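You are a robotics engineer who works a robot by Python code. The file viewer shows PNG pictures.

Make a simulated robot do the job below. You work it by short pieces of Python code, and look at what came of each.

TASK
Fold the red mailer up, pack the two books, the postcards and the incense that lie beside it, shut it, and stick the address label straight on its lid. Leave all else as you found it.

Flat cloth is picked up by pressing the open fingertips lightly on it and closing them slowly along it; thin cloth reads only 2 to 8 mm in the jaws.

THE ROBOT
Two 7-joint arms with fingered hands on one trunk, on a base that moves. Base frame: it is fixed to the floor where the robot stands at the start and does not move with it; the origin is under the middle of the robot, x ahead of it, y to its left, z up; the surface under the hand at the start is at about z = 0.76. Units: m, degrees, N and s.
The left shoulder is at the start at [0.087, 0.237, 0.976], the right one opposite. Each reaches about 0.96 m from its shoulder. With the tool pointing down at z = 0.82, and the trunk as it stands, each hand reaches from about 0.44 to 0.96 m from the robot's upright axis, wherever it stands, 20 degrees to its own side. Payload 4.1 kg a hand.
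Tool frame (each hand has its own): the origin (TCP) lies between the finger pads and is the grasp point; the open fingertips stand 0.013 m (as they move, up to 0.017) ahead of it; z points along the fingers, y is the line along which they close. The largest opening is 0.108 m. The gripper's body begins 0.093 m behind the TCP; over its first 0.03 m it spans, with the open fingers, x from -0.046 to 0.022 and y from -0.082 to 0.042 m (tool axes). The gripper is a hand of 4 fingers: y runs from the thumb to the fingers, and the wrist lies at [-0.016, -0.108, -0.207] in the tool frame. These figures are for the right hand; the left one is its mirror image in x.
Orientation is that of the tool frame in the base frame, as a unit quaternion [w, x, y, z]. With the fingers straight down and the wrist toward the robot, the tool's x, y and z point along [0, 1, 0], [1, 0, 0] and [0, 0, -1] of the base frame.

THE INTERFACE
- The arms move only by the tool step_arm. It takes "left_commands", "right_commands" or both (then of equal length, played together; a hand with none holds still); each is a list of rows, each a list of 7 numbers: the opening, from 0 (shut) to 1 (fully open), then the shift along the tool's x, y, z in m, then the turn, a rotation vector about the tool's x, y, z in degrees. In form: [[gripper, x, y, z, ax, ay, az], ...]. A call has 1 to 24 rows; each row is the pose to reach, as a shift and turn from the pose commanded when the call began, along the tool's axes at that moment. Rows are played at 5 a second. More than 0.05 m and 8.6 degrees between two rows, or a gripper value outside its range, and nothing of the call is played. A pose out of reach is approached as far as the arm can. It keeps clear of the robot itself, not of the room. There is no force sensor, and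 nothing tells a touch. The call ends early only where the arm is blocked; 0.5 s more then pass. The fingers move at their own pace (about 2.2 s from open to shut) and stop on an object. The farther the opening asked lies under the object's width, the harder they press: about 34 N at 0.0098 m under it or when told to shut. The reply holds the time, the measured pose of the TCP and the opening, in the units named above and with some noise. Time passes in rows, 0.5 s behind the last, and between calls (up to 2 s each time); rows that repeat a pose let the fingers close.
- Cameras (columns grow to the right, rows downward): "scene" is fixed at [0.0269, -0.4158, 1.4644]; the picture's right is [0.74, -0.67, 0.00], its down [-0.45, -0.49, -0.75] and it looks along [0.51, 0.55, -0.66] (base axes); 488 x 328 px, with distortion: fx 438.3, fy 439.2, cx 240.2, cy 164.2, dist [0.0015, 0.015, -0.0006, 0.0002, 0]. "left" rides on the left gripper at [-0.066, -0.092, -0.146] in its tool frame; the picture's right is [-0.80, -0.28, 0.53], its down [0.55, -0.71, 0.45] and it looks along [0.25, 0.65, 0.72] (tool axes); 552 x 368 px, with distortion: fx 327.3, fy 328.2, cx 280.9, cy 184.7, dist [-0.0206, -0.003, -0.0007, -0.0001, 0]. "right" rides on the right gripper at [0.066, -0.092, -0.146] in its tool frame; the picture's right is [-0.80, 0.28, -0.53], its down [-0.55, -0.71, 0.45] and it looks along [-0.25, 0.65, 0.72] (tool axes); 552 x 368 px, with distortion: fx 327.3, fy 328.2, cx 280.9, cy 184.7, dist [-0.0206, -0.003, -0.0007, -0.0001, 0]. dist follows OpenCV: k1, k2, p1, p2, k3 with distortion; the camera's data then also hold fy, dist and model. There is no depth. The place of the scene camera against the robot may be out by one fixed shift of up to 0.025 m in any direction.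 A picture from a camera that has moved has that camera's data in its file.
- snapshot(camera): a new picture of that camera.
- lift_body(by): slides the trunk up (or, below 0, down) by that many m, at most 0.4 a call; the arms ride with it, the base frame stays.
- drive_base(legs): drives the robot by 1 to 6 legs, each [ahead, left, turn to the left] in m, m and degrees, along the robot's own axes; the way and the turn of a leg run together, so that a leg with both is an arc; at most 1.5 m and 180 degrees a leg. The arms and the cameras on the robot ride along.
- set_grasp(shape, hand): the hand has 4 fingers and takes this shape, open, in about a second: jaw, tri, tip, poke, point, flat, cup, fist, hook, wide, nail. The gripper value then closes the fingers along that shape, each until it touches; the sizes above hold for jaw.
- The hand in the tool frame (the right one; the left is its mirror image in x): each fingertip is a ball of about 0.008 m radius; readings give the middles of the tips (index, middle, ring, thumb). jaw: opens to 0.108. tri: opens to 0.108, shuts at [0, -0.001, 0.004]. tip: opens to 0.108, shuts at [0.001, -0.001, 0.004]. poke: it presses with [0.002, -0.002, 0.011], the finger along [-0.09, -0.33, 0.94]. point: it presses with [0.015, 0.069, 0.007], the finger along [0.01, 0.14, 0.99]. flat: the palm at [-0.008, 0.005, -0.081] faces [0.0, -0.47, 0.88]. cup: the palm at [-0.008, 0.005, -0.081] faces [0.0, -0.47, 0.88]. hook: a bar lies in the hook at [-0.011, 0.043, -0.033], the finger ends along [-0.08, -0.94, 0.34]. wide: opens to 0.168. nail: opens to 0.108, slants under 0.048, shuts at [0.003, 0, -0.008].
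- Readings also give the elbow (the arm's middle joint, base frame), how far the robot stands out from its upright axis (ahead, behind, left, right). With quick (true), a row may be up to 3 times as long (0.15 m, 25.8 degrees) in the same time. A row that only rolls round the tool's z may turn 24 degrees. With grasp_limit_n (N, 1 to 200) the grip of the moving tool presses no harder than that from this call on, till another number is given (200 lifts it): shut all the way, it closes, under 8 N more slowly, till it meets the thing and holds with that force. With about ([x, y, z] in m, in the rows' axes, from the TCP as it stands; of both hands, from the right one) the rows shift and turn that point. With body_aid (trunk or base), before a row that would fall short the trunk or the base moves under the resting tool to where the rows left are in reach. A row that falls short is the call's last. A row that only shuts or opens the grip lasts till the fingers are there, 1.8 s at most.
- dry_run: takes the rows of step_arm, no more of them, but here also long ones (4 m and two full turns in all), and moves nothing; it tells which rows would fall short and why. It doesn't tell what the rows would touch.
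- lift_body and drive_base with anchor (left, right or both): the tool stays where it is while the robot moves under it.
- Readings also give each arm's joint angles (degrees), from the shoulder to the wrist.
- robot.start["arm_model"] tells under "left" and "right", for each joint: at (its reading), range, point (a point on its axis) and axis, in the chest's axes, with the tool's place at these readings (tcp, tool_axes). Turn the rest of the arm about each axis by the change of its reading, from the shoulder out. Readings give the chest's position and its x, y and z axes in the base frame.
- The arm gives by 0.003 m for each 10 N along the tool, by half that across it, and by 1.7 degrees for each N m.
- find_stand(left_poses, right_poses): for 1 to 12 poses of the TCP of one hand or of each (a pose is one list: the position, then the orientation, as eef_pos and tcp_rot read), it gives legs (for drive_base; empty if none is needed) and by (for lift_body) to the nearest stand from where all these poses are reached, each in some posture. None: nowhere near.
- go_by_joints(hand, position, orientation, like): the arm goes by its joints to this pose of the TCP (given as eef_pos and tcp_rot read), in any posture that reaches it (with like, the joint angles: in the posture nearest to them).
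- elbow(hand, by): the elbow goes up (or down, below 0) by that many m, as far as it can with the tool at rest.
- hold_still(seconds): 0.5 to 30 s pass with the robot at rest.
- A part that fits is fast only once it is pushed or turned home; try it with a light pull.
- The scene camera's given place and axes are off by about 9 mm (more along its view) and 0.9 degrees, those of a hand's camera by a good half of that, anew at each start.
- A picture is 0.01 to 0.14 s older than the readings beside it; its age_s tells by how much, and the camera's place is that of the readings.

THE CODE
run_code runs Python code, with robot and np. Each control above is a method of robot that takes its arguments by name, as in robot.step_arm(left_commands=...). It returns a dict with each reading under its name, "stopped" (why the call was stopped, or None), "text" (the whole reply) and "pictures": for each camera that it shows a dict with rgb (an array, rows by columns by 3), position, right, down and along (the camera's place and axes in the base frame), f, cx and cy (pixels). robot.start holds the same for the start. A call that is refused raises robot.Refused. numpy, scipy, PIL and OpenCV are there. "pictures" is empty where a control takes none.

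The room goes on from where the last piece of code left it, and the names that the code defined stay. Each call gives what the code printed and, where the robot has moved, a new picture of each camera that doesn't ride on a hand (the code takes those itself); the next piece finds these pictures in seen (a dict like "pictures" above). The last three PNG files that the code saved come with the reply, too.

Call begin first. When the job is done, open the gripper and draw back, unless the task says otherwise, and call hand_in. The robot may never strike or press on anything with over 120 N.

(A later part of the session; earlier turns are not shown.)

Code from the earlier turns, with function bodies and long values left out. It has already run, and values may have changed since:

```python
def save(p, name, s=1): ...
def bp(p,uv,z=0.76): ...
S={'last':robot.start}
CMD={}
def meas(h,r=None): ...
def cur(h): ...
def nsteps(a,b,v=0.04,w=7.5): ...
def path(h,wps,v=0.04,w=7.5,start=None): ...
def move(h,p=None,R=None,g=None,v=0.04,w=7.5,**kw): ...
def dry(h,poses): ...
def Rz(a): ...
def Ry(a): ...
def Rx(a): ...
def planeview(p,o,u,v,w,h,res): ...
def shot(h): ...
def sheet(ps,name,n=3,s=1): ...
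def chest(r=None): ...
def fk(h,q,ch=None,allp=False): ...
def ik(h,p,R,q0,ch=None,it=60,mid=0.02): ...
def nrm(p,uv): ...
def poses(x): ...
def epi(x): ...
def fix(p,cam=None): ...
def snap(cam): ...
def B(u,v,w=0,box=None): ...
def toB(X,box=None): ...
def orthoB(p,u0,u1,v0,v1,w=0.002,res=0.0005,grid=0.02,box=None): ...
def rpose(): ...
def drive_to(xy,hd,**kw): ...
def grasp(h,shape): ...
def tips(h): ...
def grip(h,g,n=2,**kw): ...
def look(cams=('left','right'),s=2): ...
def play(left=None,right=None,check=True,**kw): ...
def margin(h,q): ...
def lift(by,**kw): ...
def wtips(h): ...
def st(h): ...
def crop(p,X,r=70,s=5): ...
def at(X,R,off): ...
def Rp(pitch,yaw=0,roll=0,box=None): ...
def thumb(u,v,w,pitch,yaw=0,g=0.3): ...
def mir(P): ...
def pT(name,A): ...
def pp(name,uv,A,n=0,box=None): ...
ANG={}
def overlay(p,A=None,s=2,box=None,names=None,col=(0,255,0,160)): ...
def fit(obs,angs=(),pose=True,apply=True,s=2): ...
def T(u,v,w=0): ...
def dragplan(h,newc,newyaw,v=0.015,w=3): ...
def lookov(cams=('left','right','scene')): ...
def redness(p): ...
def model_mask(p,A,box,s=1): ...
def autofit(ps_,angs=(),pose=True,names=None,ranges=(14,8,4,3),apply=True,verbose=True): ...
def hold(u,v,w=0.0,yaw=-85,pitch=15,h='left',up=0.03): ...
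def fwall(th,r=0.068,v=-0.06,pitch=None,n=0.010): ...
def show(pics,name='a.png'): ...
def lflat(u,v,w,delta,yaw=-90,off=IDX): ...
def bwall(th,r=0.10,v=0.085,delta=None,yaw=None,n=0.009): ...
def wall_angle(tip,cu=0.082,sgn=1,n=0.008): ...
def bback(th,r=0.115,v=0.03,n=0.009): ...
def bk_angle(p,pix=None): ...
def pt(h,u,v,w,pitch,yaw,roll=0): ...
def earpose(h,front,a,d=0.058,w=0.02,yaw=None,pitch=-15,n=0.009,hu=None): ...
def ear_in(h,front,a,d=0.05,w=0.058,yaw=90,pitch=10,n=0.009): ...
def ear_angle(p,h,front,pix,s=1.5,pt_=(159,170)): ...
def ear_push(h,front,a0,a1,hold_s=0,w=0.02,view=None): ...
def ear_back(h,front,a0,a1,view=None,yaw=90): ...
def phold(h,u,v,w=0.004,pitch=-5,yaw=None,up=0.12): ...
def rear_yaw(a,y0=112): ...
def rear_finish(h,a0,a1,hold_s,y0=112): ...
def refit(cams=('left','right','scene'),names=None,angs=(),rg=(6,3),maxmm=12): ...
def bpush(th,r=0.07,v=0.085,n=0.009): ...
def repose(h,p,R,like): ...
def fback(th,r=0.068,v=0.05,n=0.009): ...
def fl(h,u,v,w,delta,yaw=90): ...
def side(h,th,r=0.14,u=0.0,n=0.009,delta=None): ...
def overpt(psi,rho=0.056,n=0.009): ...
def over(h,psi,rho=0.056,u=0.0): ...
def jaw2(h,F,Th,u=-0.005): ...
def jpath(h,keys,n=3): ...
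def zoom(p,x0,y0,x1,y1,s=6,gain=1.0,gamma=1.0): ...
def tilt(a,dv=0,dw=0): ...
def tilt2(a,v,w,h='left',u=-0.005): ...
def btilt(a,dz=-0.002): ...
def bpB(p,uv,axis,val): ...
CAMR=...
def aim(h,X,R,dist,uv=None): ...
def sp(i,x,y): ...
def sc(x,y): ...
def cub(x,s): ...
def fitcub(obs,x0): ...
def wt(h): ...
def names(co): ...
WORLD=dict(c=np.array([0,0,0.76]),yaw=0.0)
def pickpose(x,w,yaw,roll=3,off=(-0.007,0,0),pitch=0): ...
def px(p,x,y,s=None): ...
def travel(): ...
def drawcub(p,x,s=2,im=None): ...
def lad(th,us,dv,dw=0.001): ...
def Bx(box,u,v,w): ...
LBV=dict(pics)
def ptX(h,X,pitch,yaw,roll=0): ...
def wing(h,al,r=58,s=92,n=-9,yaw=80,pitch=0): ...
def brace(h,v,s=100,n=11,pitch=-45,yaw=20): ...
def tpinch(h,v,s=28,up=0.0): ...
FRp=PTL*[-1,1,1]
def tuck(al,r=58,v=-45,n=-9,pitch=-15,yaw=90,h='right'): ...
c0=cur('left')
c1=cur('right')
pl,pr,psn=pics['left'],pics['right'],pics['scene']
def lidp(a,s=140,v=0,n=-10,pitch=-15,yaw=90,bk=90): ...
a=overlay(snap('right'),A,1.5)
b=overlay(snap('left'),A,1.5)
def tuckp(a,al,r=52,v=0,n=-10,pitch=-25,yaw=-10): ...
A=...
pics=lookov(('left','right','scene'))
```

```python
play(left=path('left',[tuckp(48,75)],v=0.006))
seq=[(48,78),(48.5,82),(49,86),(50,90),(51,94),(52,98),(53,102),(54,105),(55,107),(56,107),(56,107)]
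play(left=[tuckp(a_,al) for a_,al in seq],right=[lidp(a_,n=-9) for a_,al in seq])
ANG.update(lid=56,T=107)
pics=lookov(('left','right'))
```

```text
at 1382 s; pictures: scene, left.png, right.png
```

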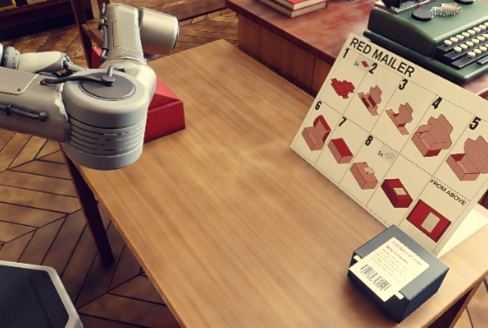

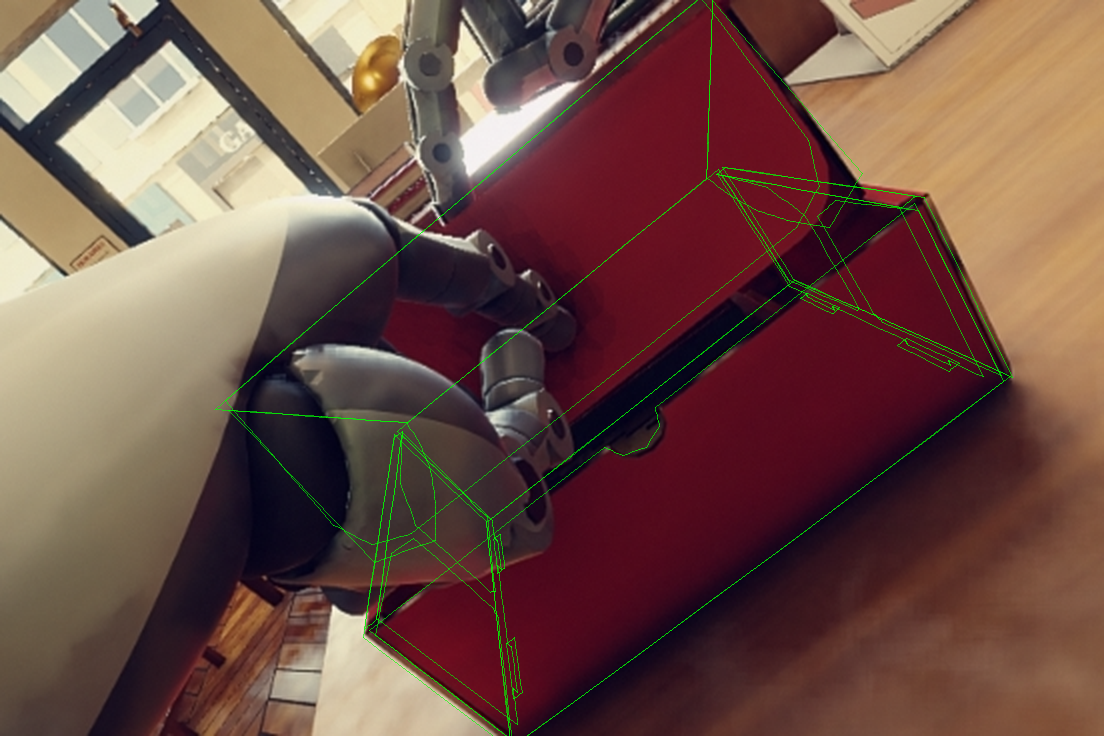

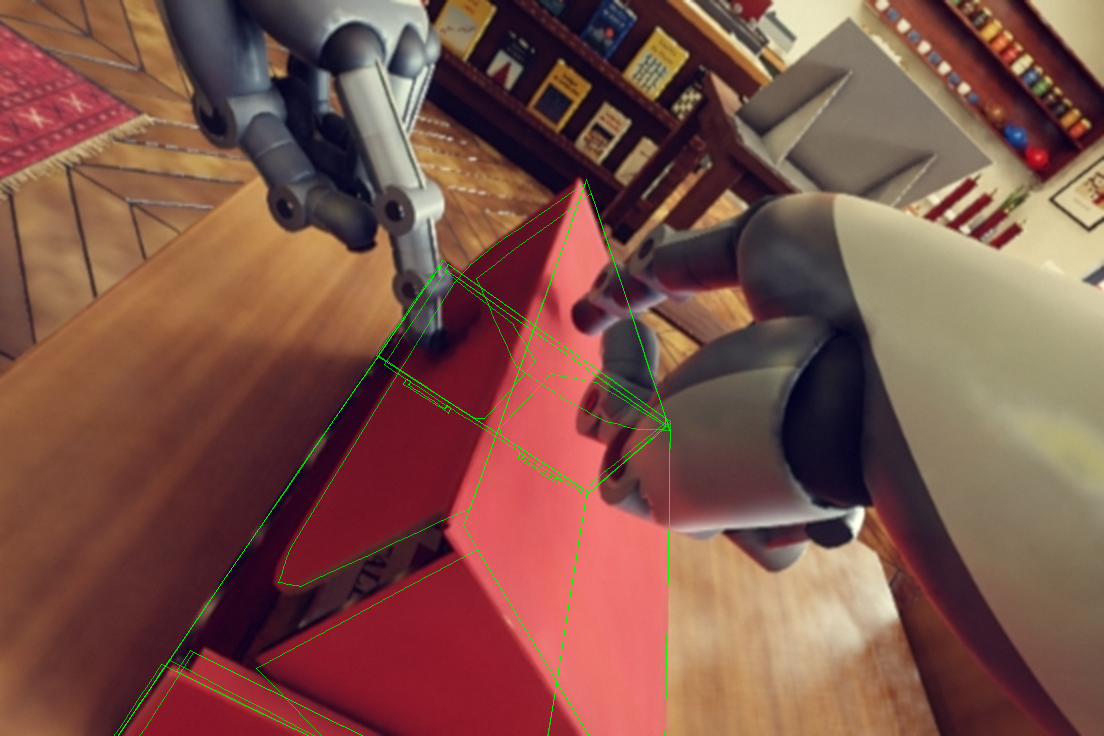

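```python
seq=[(57,107),(58.5,107),(60,107),(61.5,107),(63,106),(64.5,106),(66,105),(66,105)]
play(left=[tuckp(a_,al) for a_,al in seq],right=[lidp(a_,n=-9) for a_,al in seq])
ANG.update(lid=66,T=105)
pics=lookov(('left','right'))
```

```text
at 1384 s; pictures: scene, left.png, right.png
```

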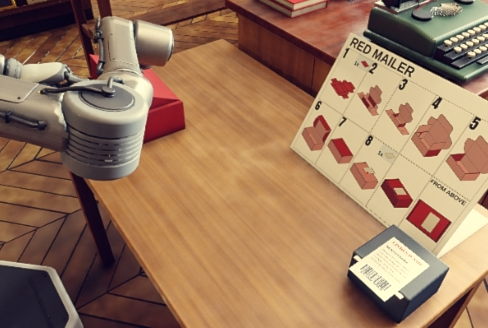

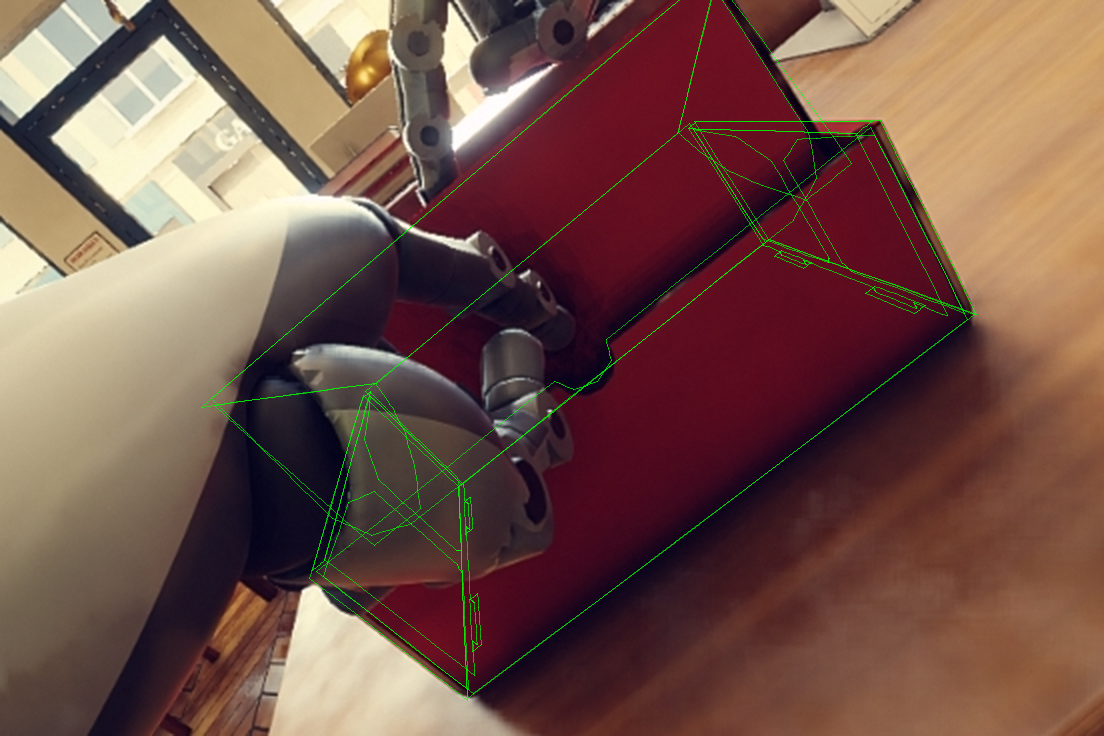

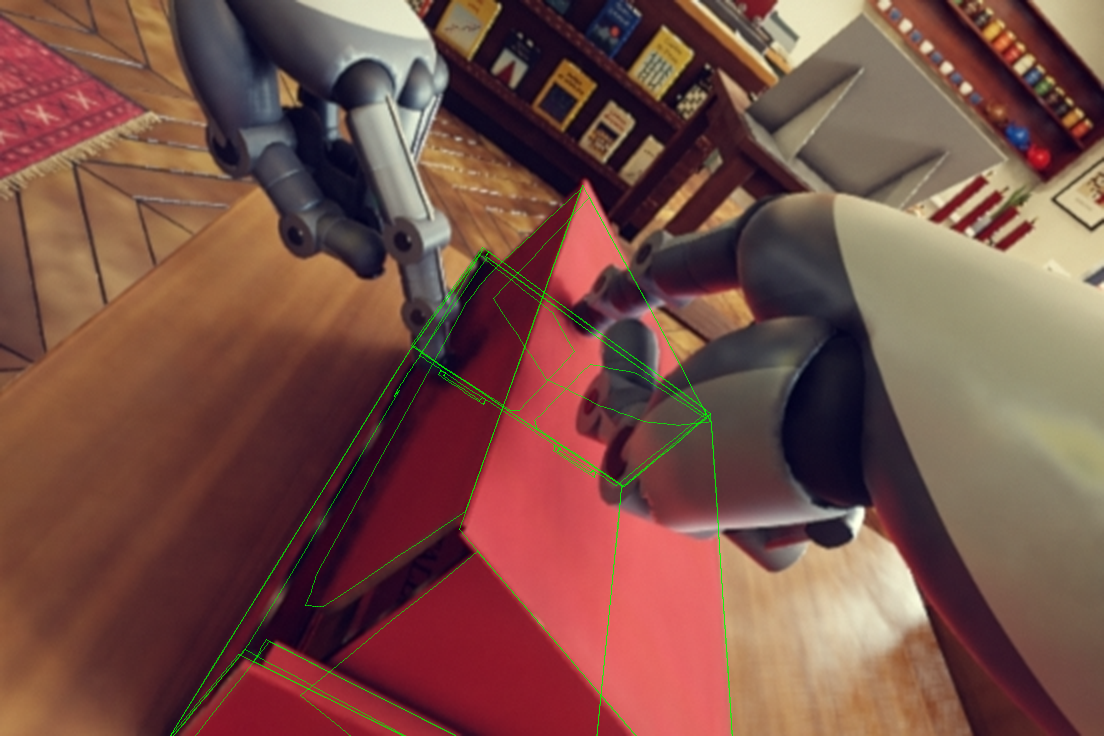

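```python
play(left=path('left',[ptX('left',B(-0.092,0.0,0.102),-25,-10),ptX('left',B(-0.108,0.0,0.10),-25,-10),ptX('left',B(-0.11,0.0,0.06),-22,-10),ptX('left',B(-0.095,0.0,0.058),-22,-10)],v=0.012),
     right=path('right',[lidp(67,n=-9),lidp(68,n=-9)],v=0.002))
a=overlay(snap('right'),dict(ANG,lid=68,T=101),1.5)
play(right=path('right',[lidp(a_,n=-9) for a_ in (70,72,74,76,78,80)],v=0.005)); grip('right',1.0,1)
ANG.update(lid=80,T=95)
print((wtips('right')*1000).round(1)[0],(toB(CMD['right']['p']+CMD['right']['R']@FRp)*1000).round(1))
sheet([a,overlay(snap('right'),ANG,1.5),overlay(snap('left'),ANG,1.5),overlay(snap('scene'),ANG,1.69)],'a.png',2)
```

```text
[-53.9   1.8 120.6] [-54.3  -0.  118.7]
at 1388 s; pictures: scene, a.png
```

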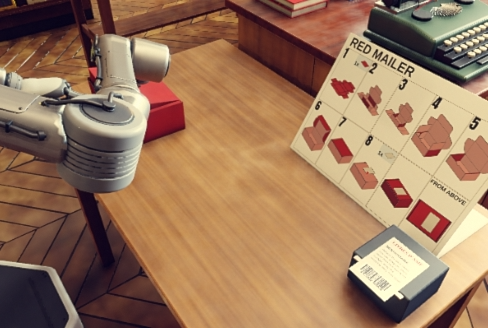

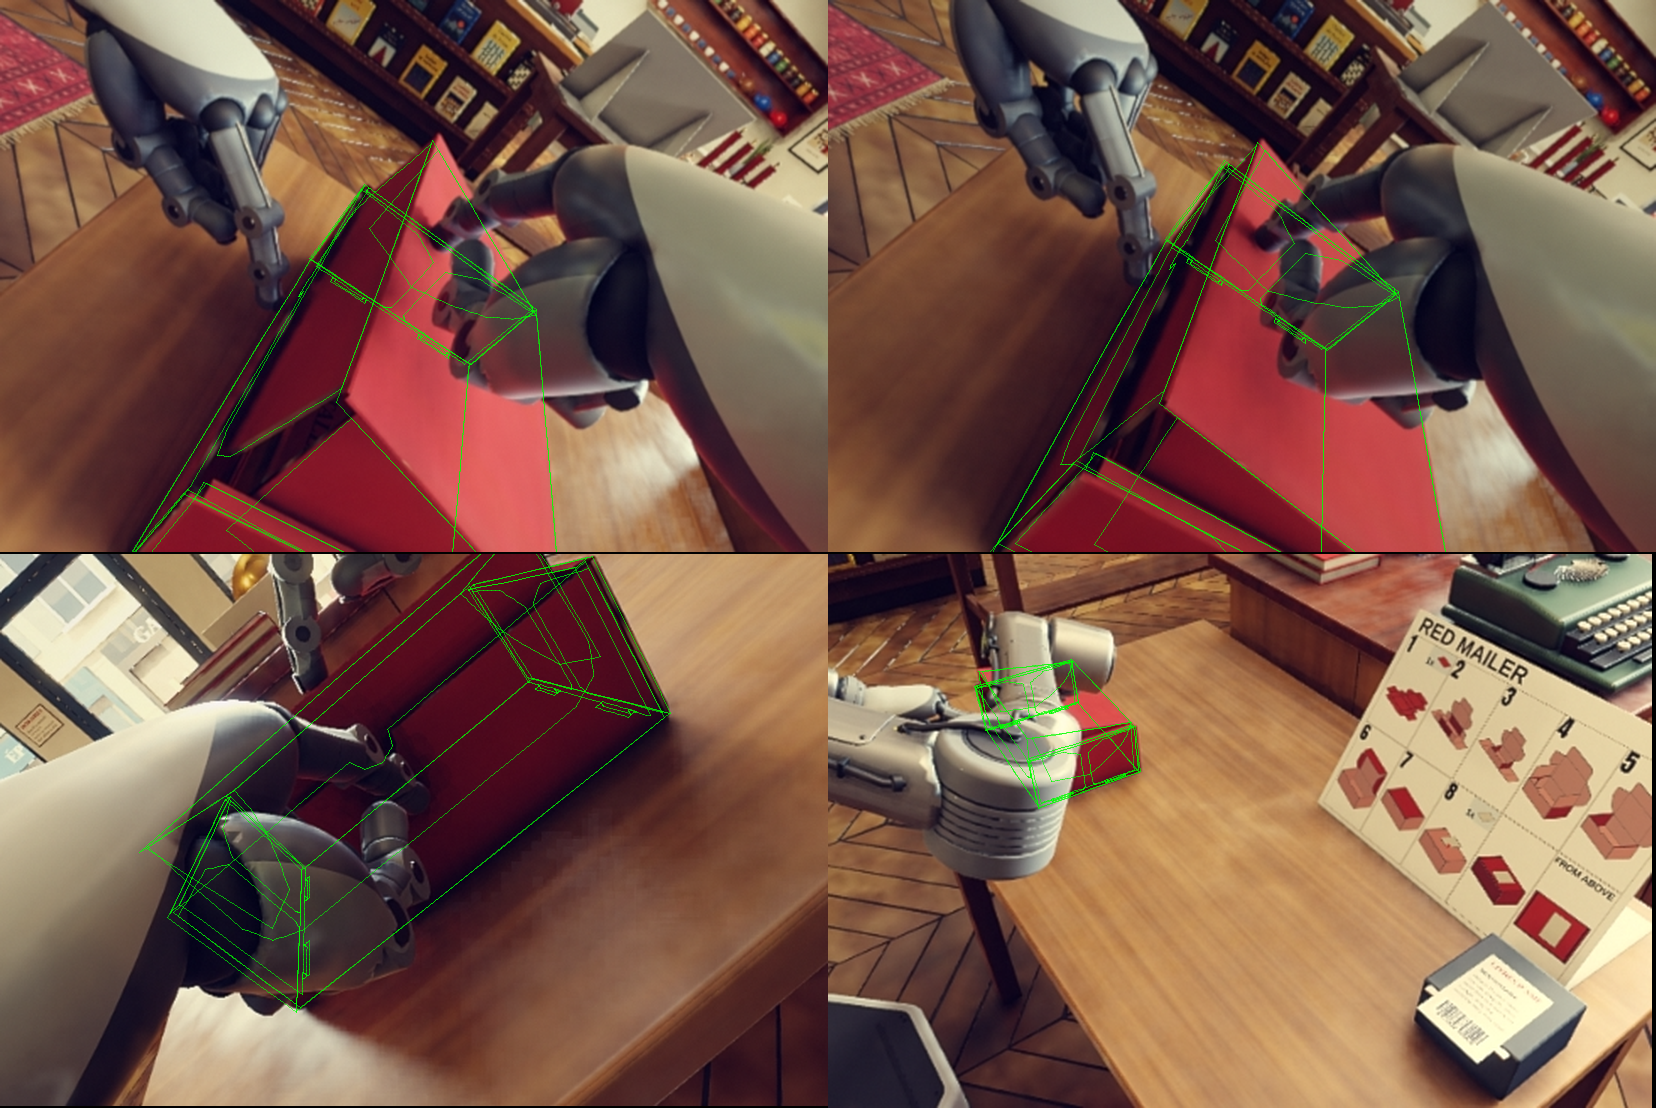

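```python
for a_ in (83,86,88,90,91):
    play(right=path('right',[lidp(a_,n=-9)],v=0.004)); grip('right',1.0,1)
    print(a_,(wtips('right')*1000).round(1)[0],(toB(CMD['right']['p']+CMD['right']['R']@FRp)*1000).round(1),(tips('right')[0]*1000).round(1))
ANG.update(lid=90,T=87,WL=89,WR=88)
pics=look(('left','right'))
overlay(pics['right'],ANG,2).save('a.png')
```

```text
83 [-57.    1.8 114.4] [-55.9  -0.  111.5] [15.2 68.3  0.3]
86 [-58.3   0.6 106.2] [-57.   -0.  104.2] [15.2 67.8  0. ]
88 [-56.4   2.2  99.4] [-57.6   0.   99.4] [14.8 67.8  0.7]
90 [-59.3   1.9  96.6] [-58.   -0.   94.5] [15.4 68.1  0.4]
91 [-59.2   2.3  94. ] [-58.1  -0.   92.1] [15.4 68.1  0.4]
at 1394 s; pictures: scene, left.png, right.png, a.png
```

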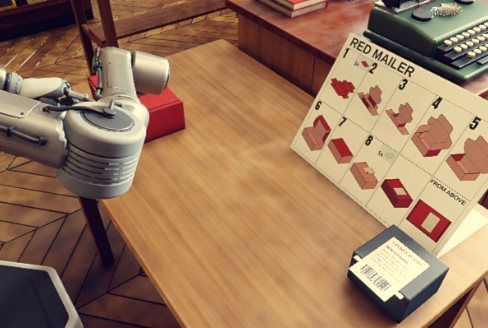

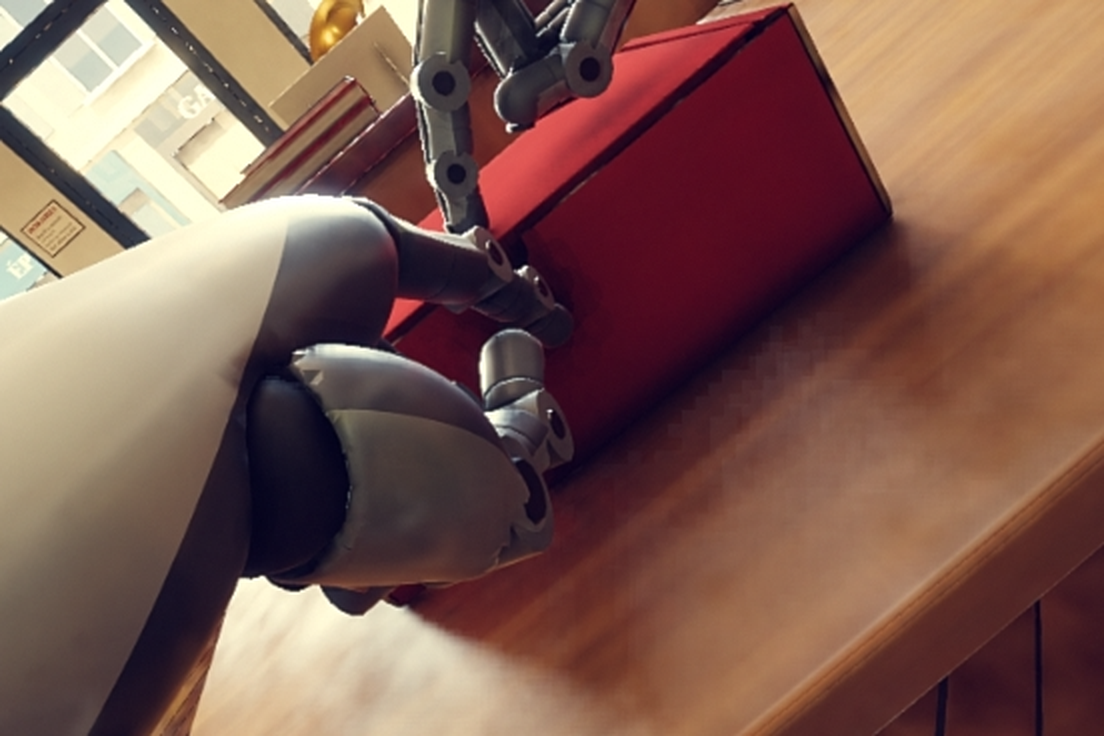

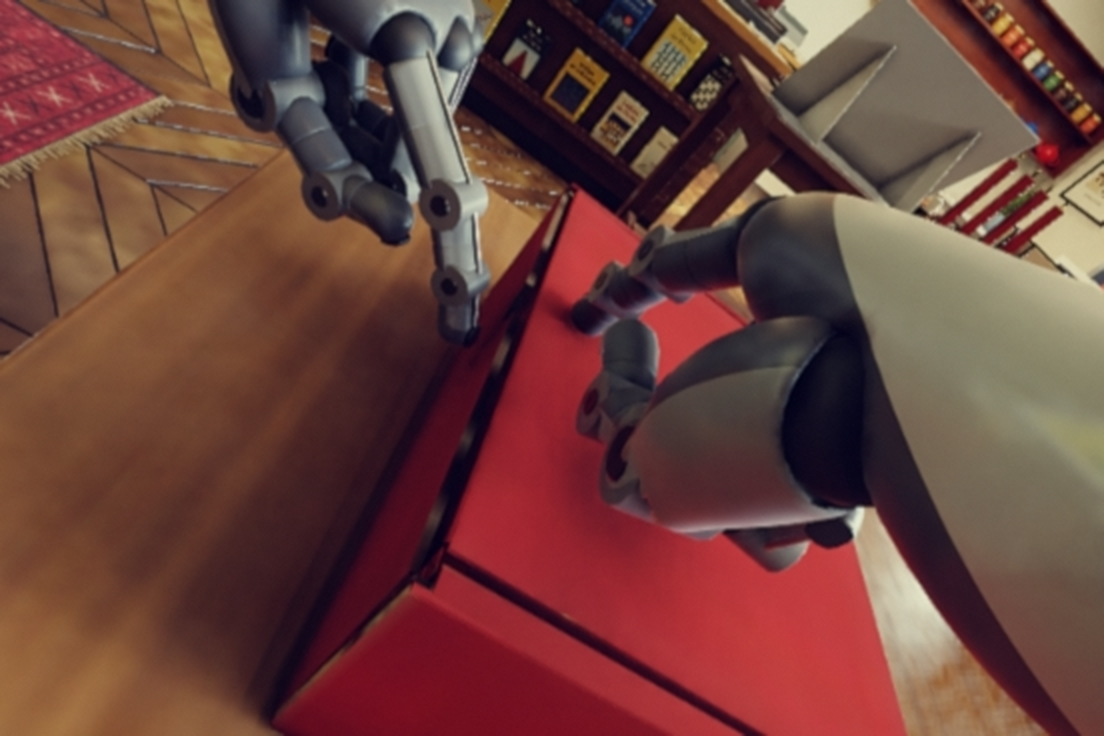

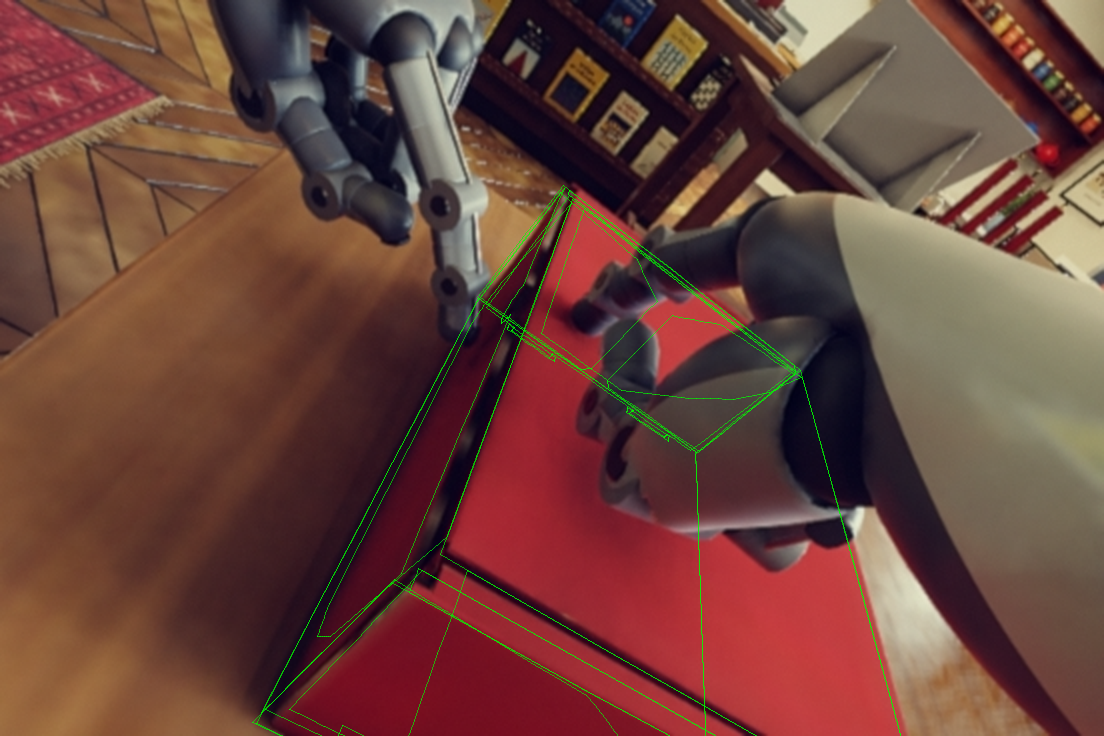

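```python
play(right=path('right',[lidp(91.6,n=-9)],v=0.004))
S['last']=robot.hold_still(seconds=30); S['last']=robot.hold_still(seconds=30)
a=snap('left')
c1=cur('right'); move('right',c1[0]+[0,0,0.012],v=0.002); move('right',c1[0]+[0,0,0.06],v=0.015)
b=snap('left')
S['last']=robot.hold_still(seconds=10)
c2=snap('left')
sheet([zoom(k,180,0,460,200,2,1.2,0.8) for k in (a,b,c2)],'a.png',3)
save(snap('right'),'b.png',2)
```

```text
at 1468 s; pictures: scene, a.png, b.png
```

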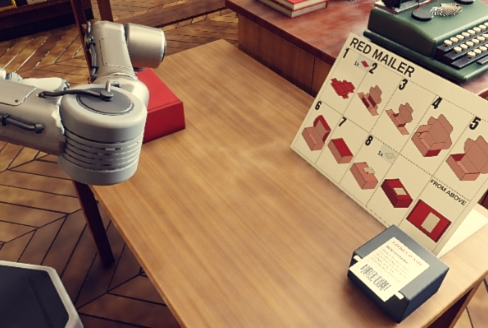

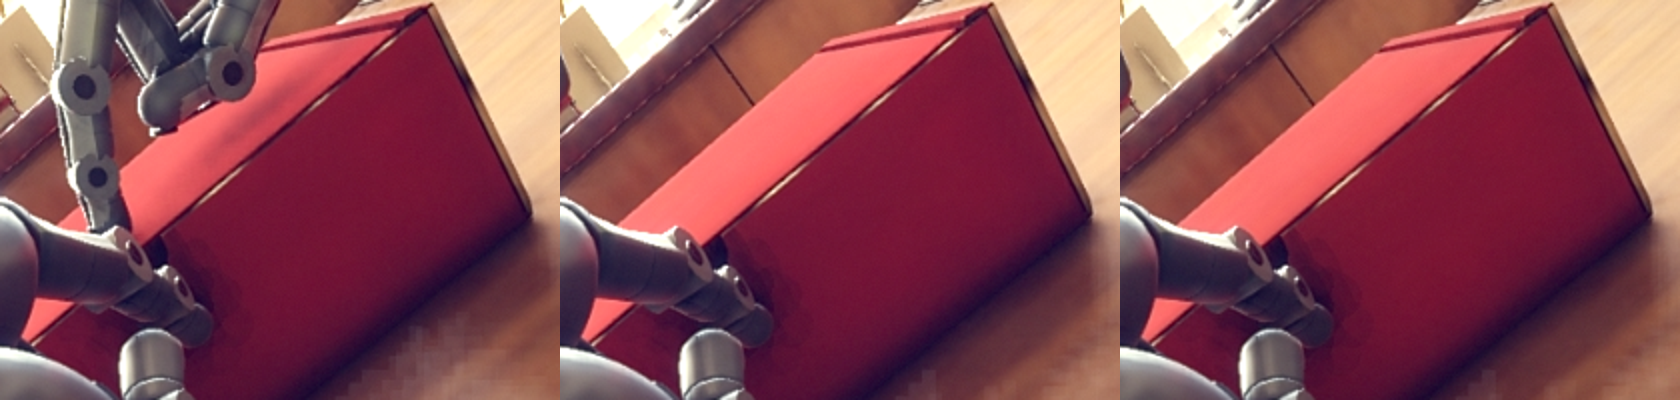

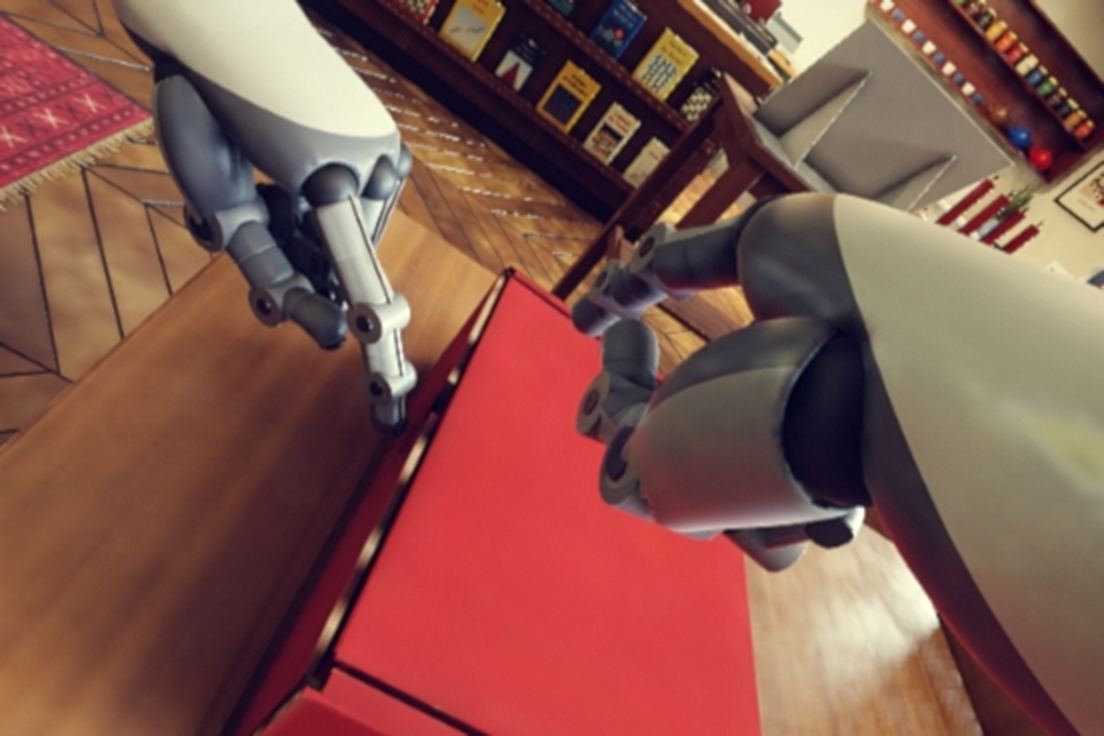

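```python
c0=cur('left'); c1=cur('right')
play(left=path('left',[(c0[0]+B(-0.03,0,0)-B(0,0,0),None),(c0[0]+B(-0.04,0.02,0.10)-B(0,0,0),None),(B(-0.05,0.16,0.22),Rp(0,-60))],v=0.025),
     right=path('right',[(c1[0]+[0,0,0.05],None),(B(-0.04,-0.22,0.22),Rp(0,20))],v=0.025))
grasp('left','jaw'); grasp('right','jaw')
pics=lookov(('left','right','scene')); SHUT=dict(pics)
```

```text
Traceback (most recent call last):
  File "code179", line 2, in <module>
    play(left=path('left',[(c0[0]+B(-0.03,0,0)-B(0,0,0),None),(c0[0]+B(-0.04,0.02,0.10)-B(0,0,0),None),(B(-0.05,0.16,0.22),Rp(0,-60))],v=0.025),
    ~~~~^^^^^^^^^^^^^^^^^^^^^^^^^^^^^^^^^^^^^^^^^^^^^^^^^^^^^^^^^^^^^^^^^^^^^^^^^^^^^^^^^^^^^^^^^^^^^^^^^^^^^^^^^^^^^^^^^^^^^^^^^^^^^^^^^^^^^^^^
  File "code21", line 14, in play
    if not t.startswith('every row'): raise RuntimeError('DRY chunk %d: '%i+t.split('\n')[0]+' || '+' '.join(l for l in t.split('\n')[1:] if 'fingertips' not in l))
                                      ^^^^^^^^^^^^^^^^^^^^^^^^^^^^^^^^^^^^^^^^^^^^^^^^^^^^^^^^^^^^^^^^^^^^^^^^^^^^^^^^^^^^^^^^^^^^^^^^^^^^^^^^^^^^^^^^^^^^^^^^^^^^^^
RuntimeError: DRY chunk 0: left hand would fall short: row 8, 9, 10, 11, 12, 13, 14, 15, 16 (row 8: joint 4 at its end (1 is at the shoulder); short by 0.009 m and 2.0 degrees; another posture of the arm reaches the last pose; with body_aid the robot looks for a place from which the rows are in reach) ||
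at 1468 s; pictures: scene
```

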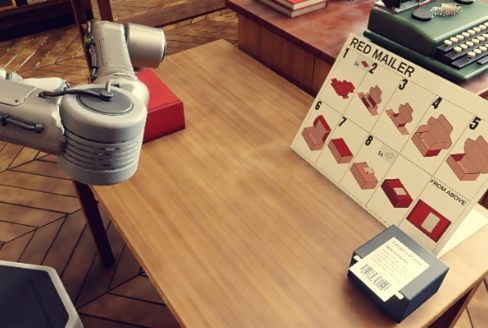

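```python
x0,y0,h0=rpose()
drive_to((x0-0.09,y0+0.015),h0)
lift(0.09)
print((wtips('left')*1000).round(1)[0],(wtips('right')*1000).round(1)[0])
play(left=path('left',[(B(-0.05,0.16,0.22),Rp(0,-60))],v=0.03),right=path('right',[(B(-0.04,-0.22,0.22),Rp(0,20))],v=0.03))
grasp('left','jaw'); grasp('right','jaw')
pics=lookov(('left','right','scene')); SHUT=dict(pics)
```

```text
base [-0.2074  0.5612 -6.5   ] None
chest [-0.1825, 0.5608, 1.2988] None
[-181.8   -1.2  149.1] [-151.1   -0.5  241. ]
at 1476 s; pictures: scene, left.png, right.png, scene.png
```

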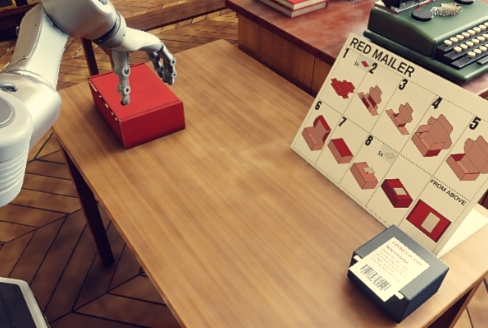

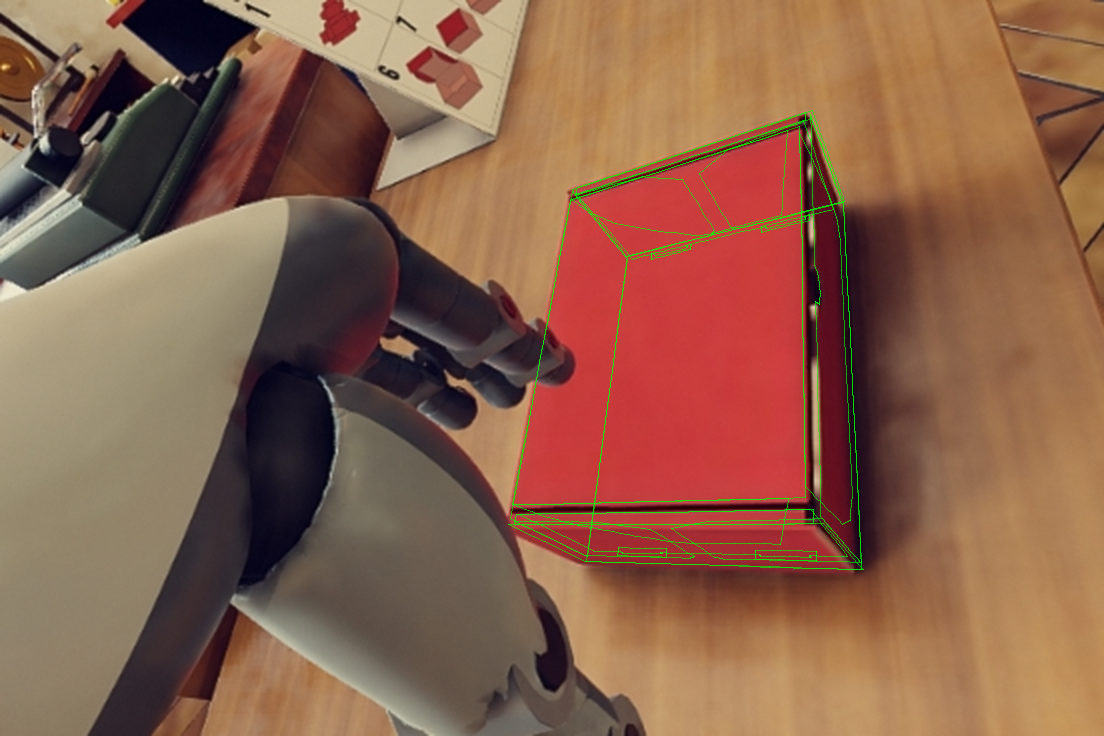

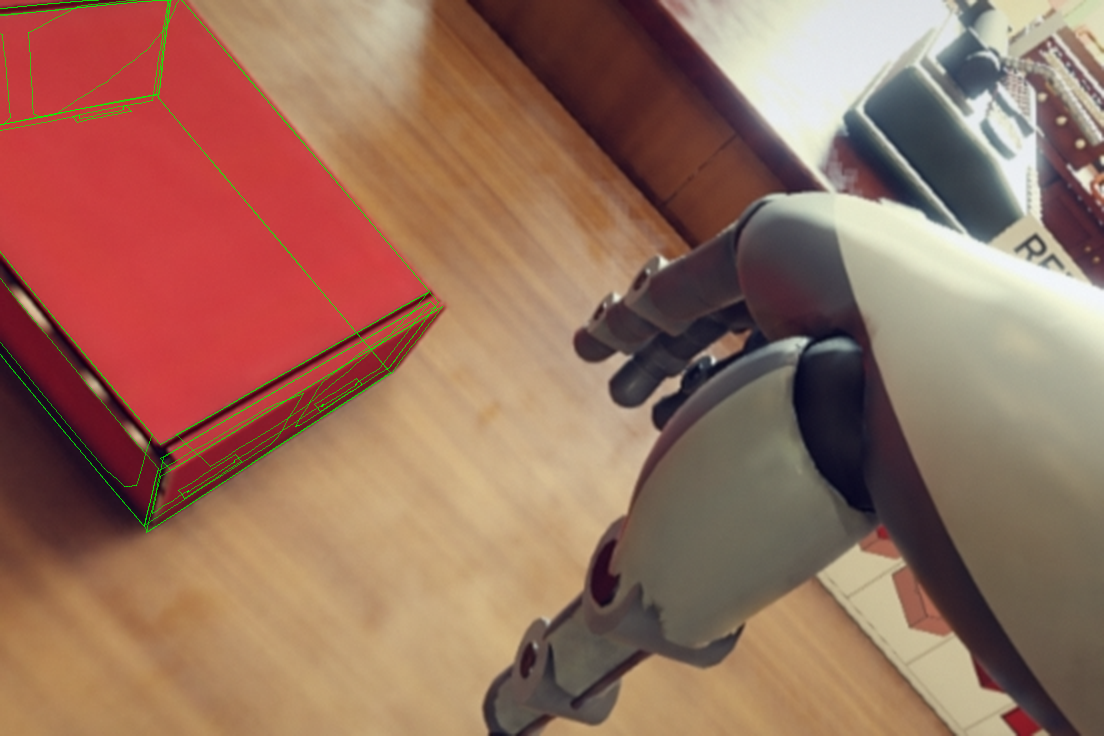

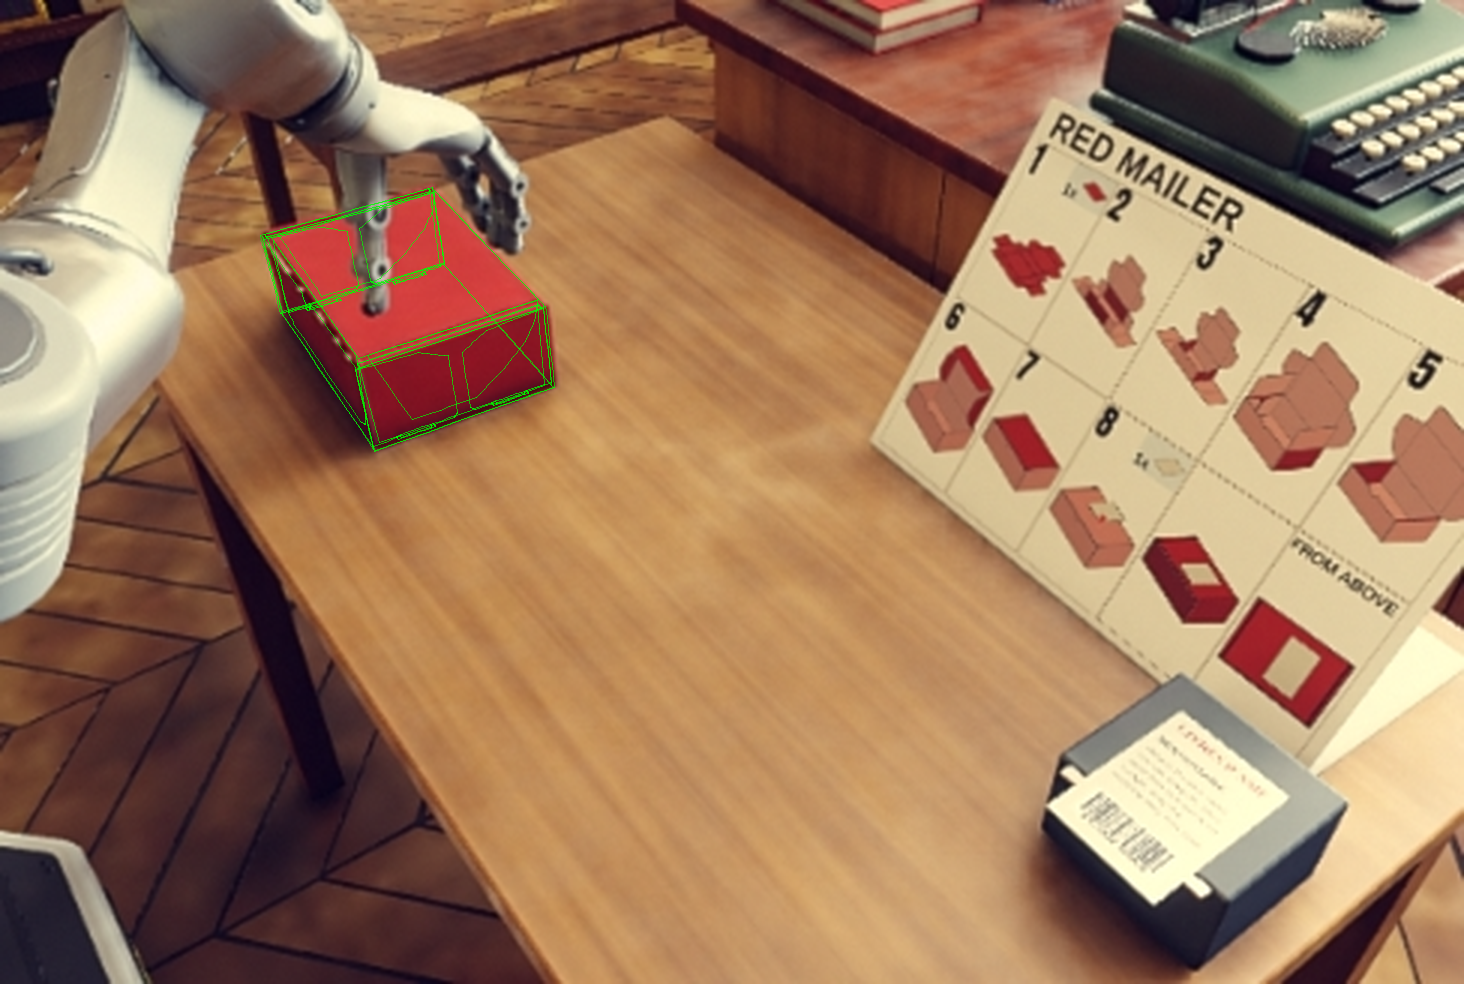

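```python
pl=LBV['left']
for q in [(560,88),(720,10),(350,195)]: print(bp(pl,px(pl,*q)[1],0.0).round(2))
drive_to((-0.22,0.06),-7)
lift(-0.08)
print(meas('left')[0],meas('right')[0])
LW=[]
for X,pit,yaw,d_ in [([0.70,-0.20,0.83],-20,0,0.30),([0.48,-0.275,0.84],-25,-10,0.24),([0.49,-0.275,0.84],10,35,0.27)]:
    p,R=aim('right',X,Rp(pit,yaw,0,WORLD),d_); print(p.round(3),(p+R@CAMR['pos']).round(3),(p+R@np.array([0,0.062,0.012])).round(3),(p+R@np.array([0,-0.062,0.012])).round(3))
```

```text
[[ 0.64 -1.54  0.  ]]
[[ 0.16 -1.44  0.  ]]
[[ 1.5  -1.71  0.  ]]
base [-0.2193  0.061  -6.6   ] None
chest [-0.2171, 0.0562, 1.2288] None
[0.4574 0.1441 0.9009] [ 0.3916 -0.23    0.9003]
[ 0.61  -0.277  0.909] [ 0.465 -0.212  1.017] [ 0.672 -0.277  0.919] [ 0.556 -0.277  0.877]
[ 0.421 -0.341  0.878] [ 0.281 -0.25   0.972] [ 0.481 -0.351  0.893] [ 0.371 -0.332  0.841]
[ 0.511 -0.353  0.926] [ 0.415 -0.34   1.091] [ 0.56  -0.319  0.903] [ 0.46  -0.389  0.925]
at 1481 s; pictures: scene
```

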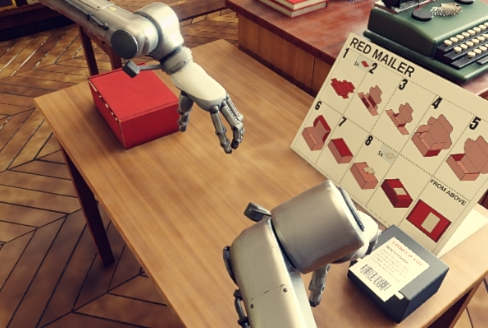

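```python
LW=[]
c1=cur('right'); move('right',c1[0]+[0,0,0.05],g=0.3)
for X,pit,yaw,d_ in [([0.70,-0.19,0.85],-20,0,0.32),([0.49,-0.275,0.84],10,35,0.28),([0.47,-0.275,0.84],-35,-10,0.25)]:
    p,R=aim('right',X,Rp(pit,yaw,0,WORLD),d_); print(p.round(3))
    c1=cur('right'); play(right=path('right',[(np.r_[p[:2],max(p[2],0.94)],R),(p,R)],v=0.03)); S['last']=robot.hold_still(seconds=0.5); LW.append(snap('right'))
for k,n in zip(LW,'abc'): save(k,n+'.png',2.5)
```

```text
[ 0.594 -0.268  0.942]
[ 0.508 -0.356  0.935]
[ 0.396 -0.339  0.873]
at 1492 s; pictures: scene, a.png, b.png, c.png
```

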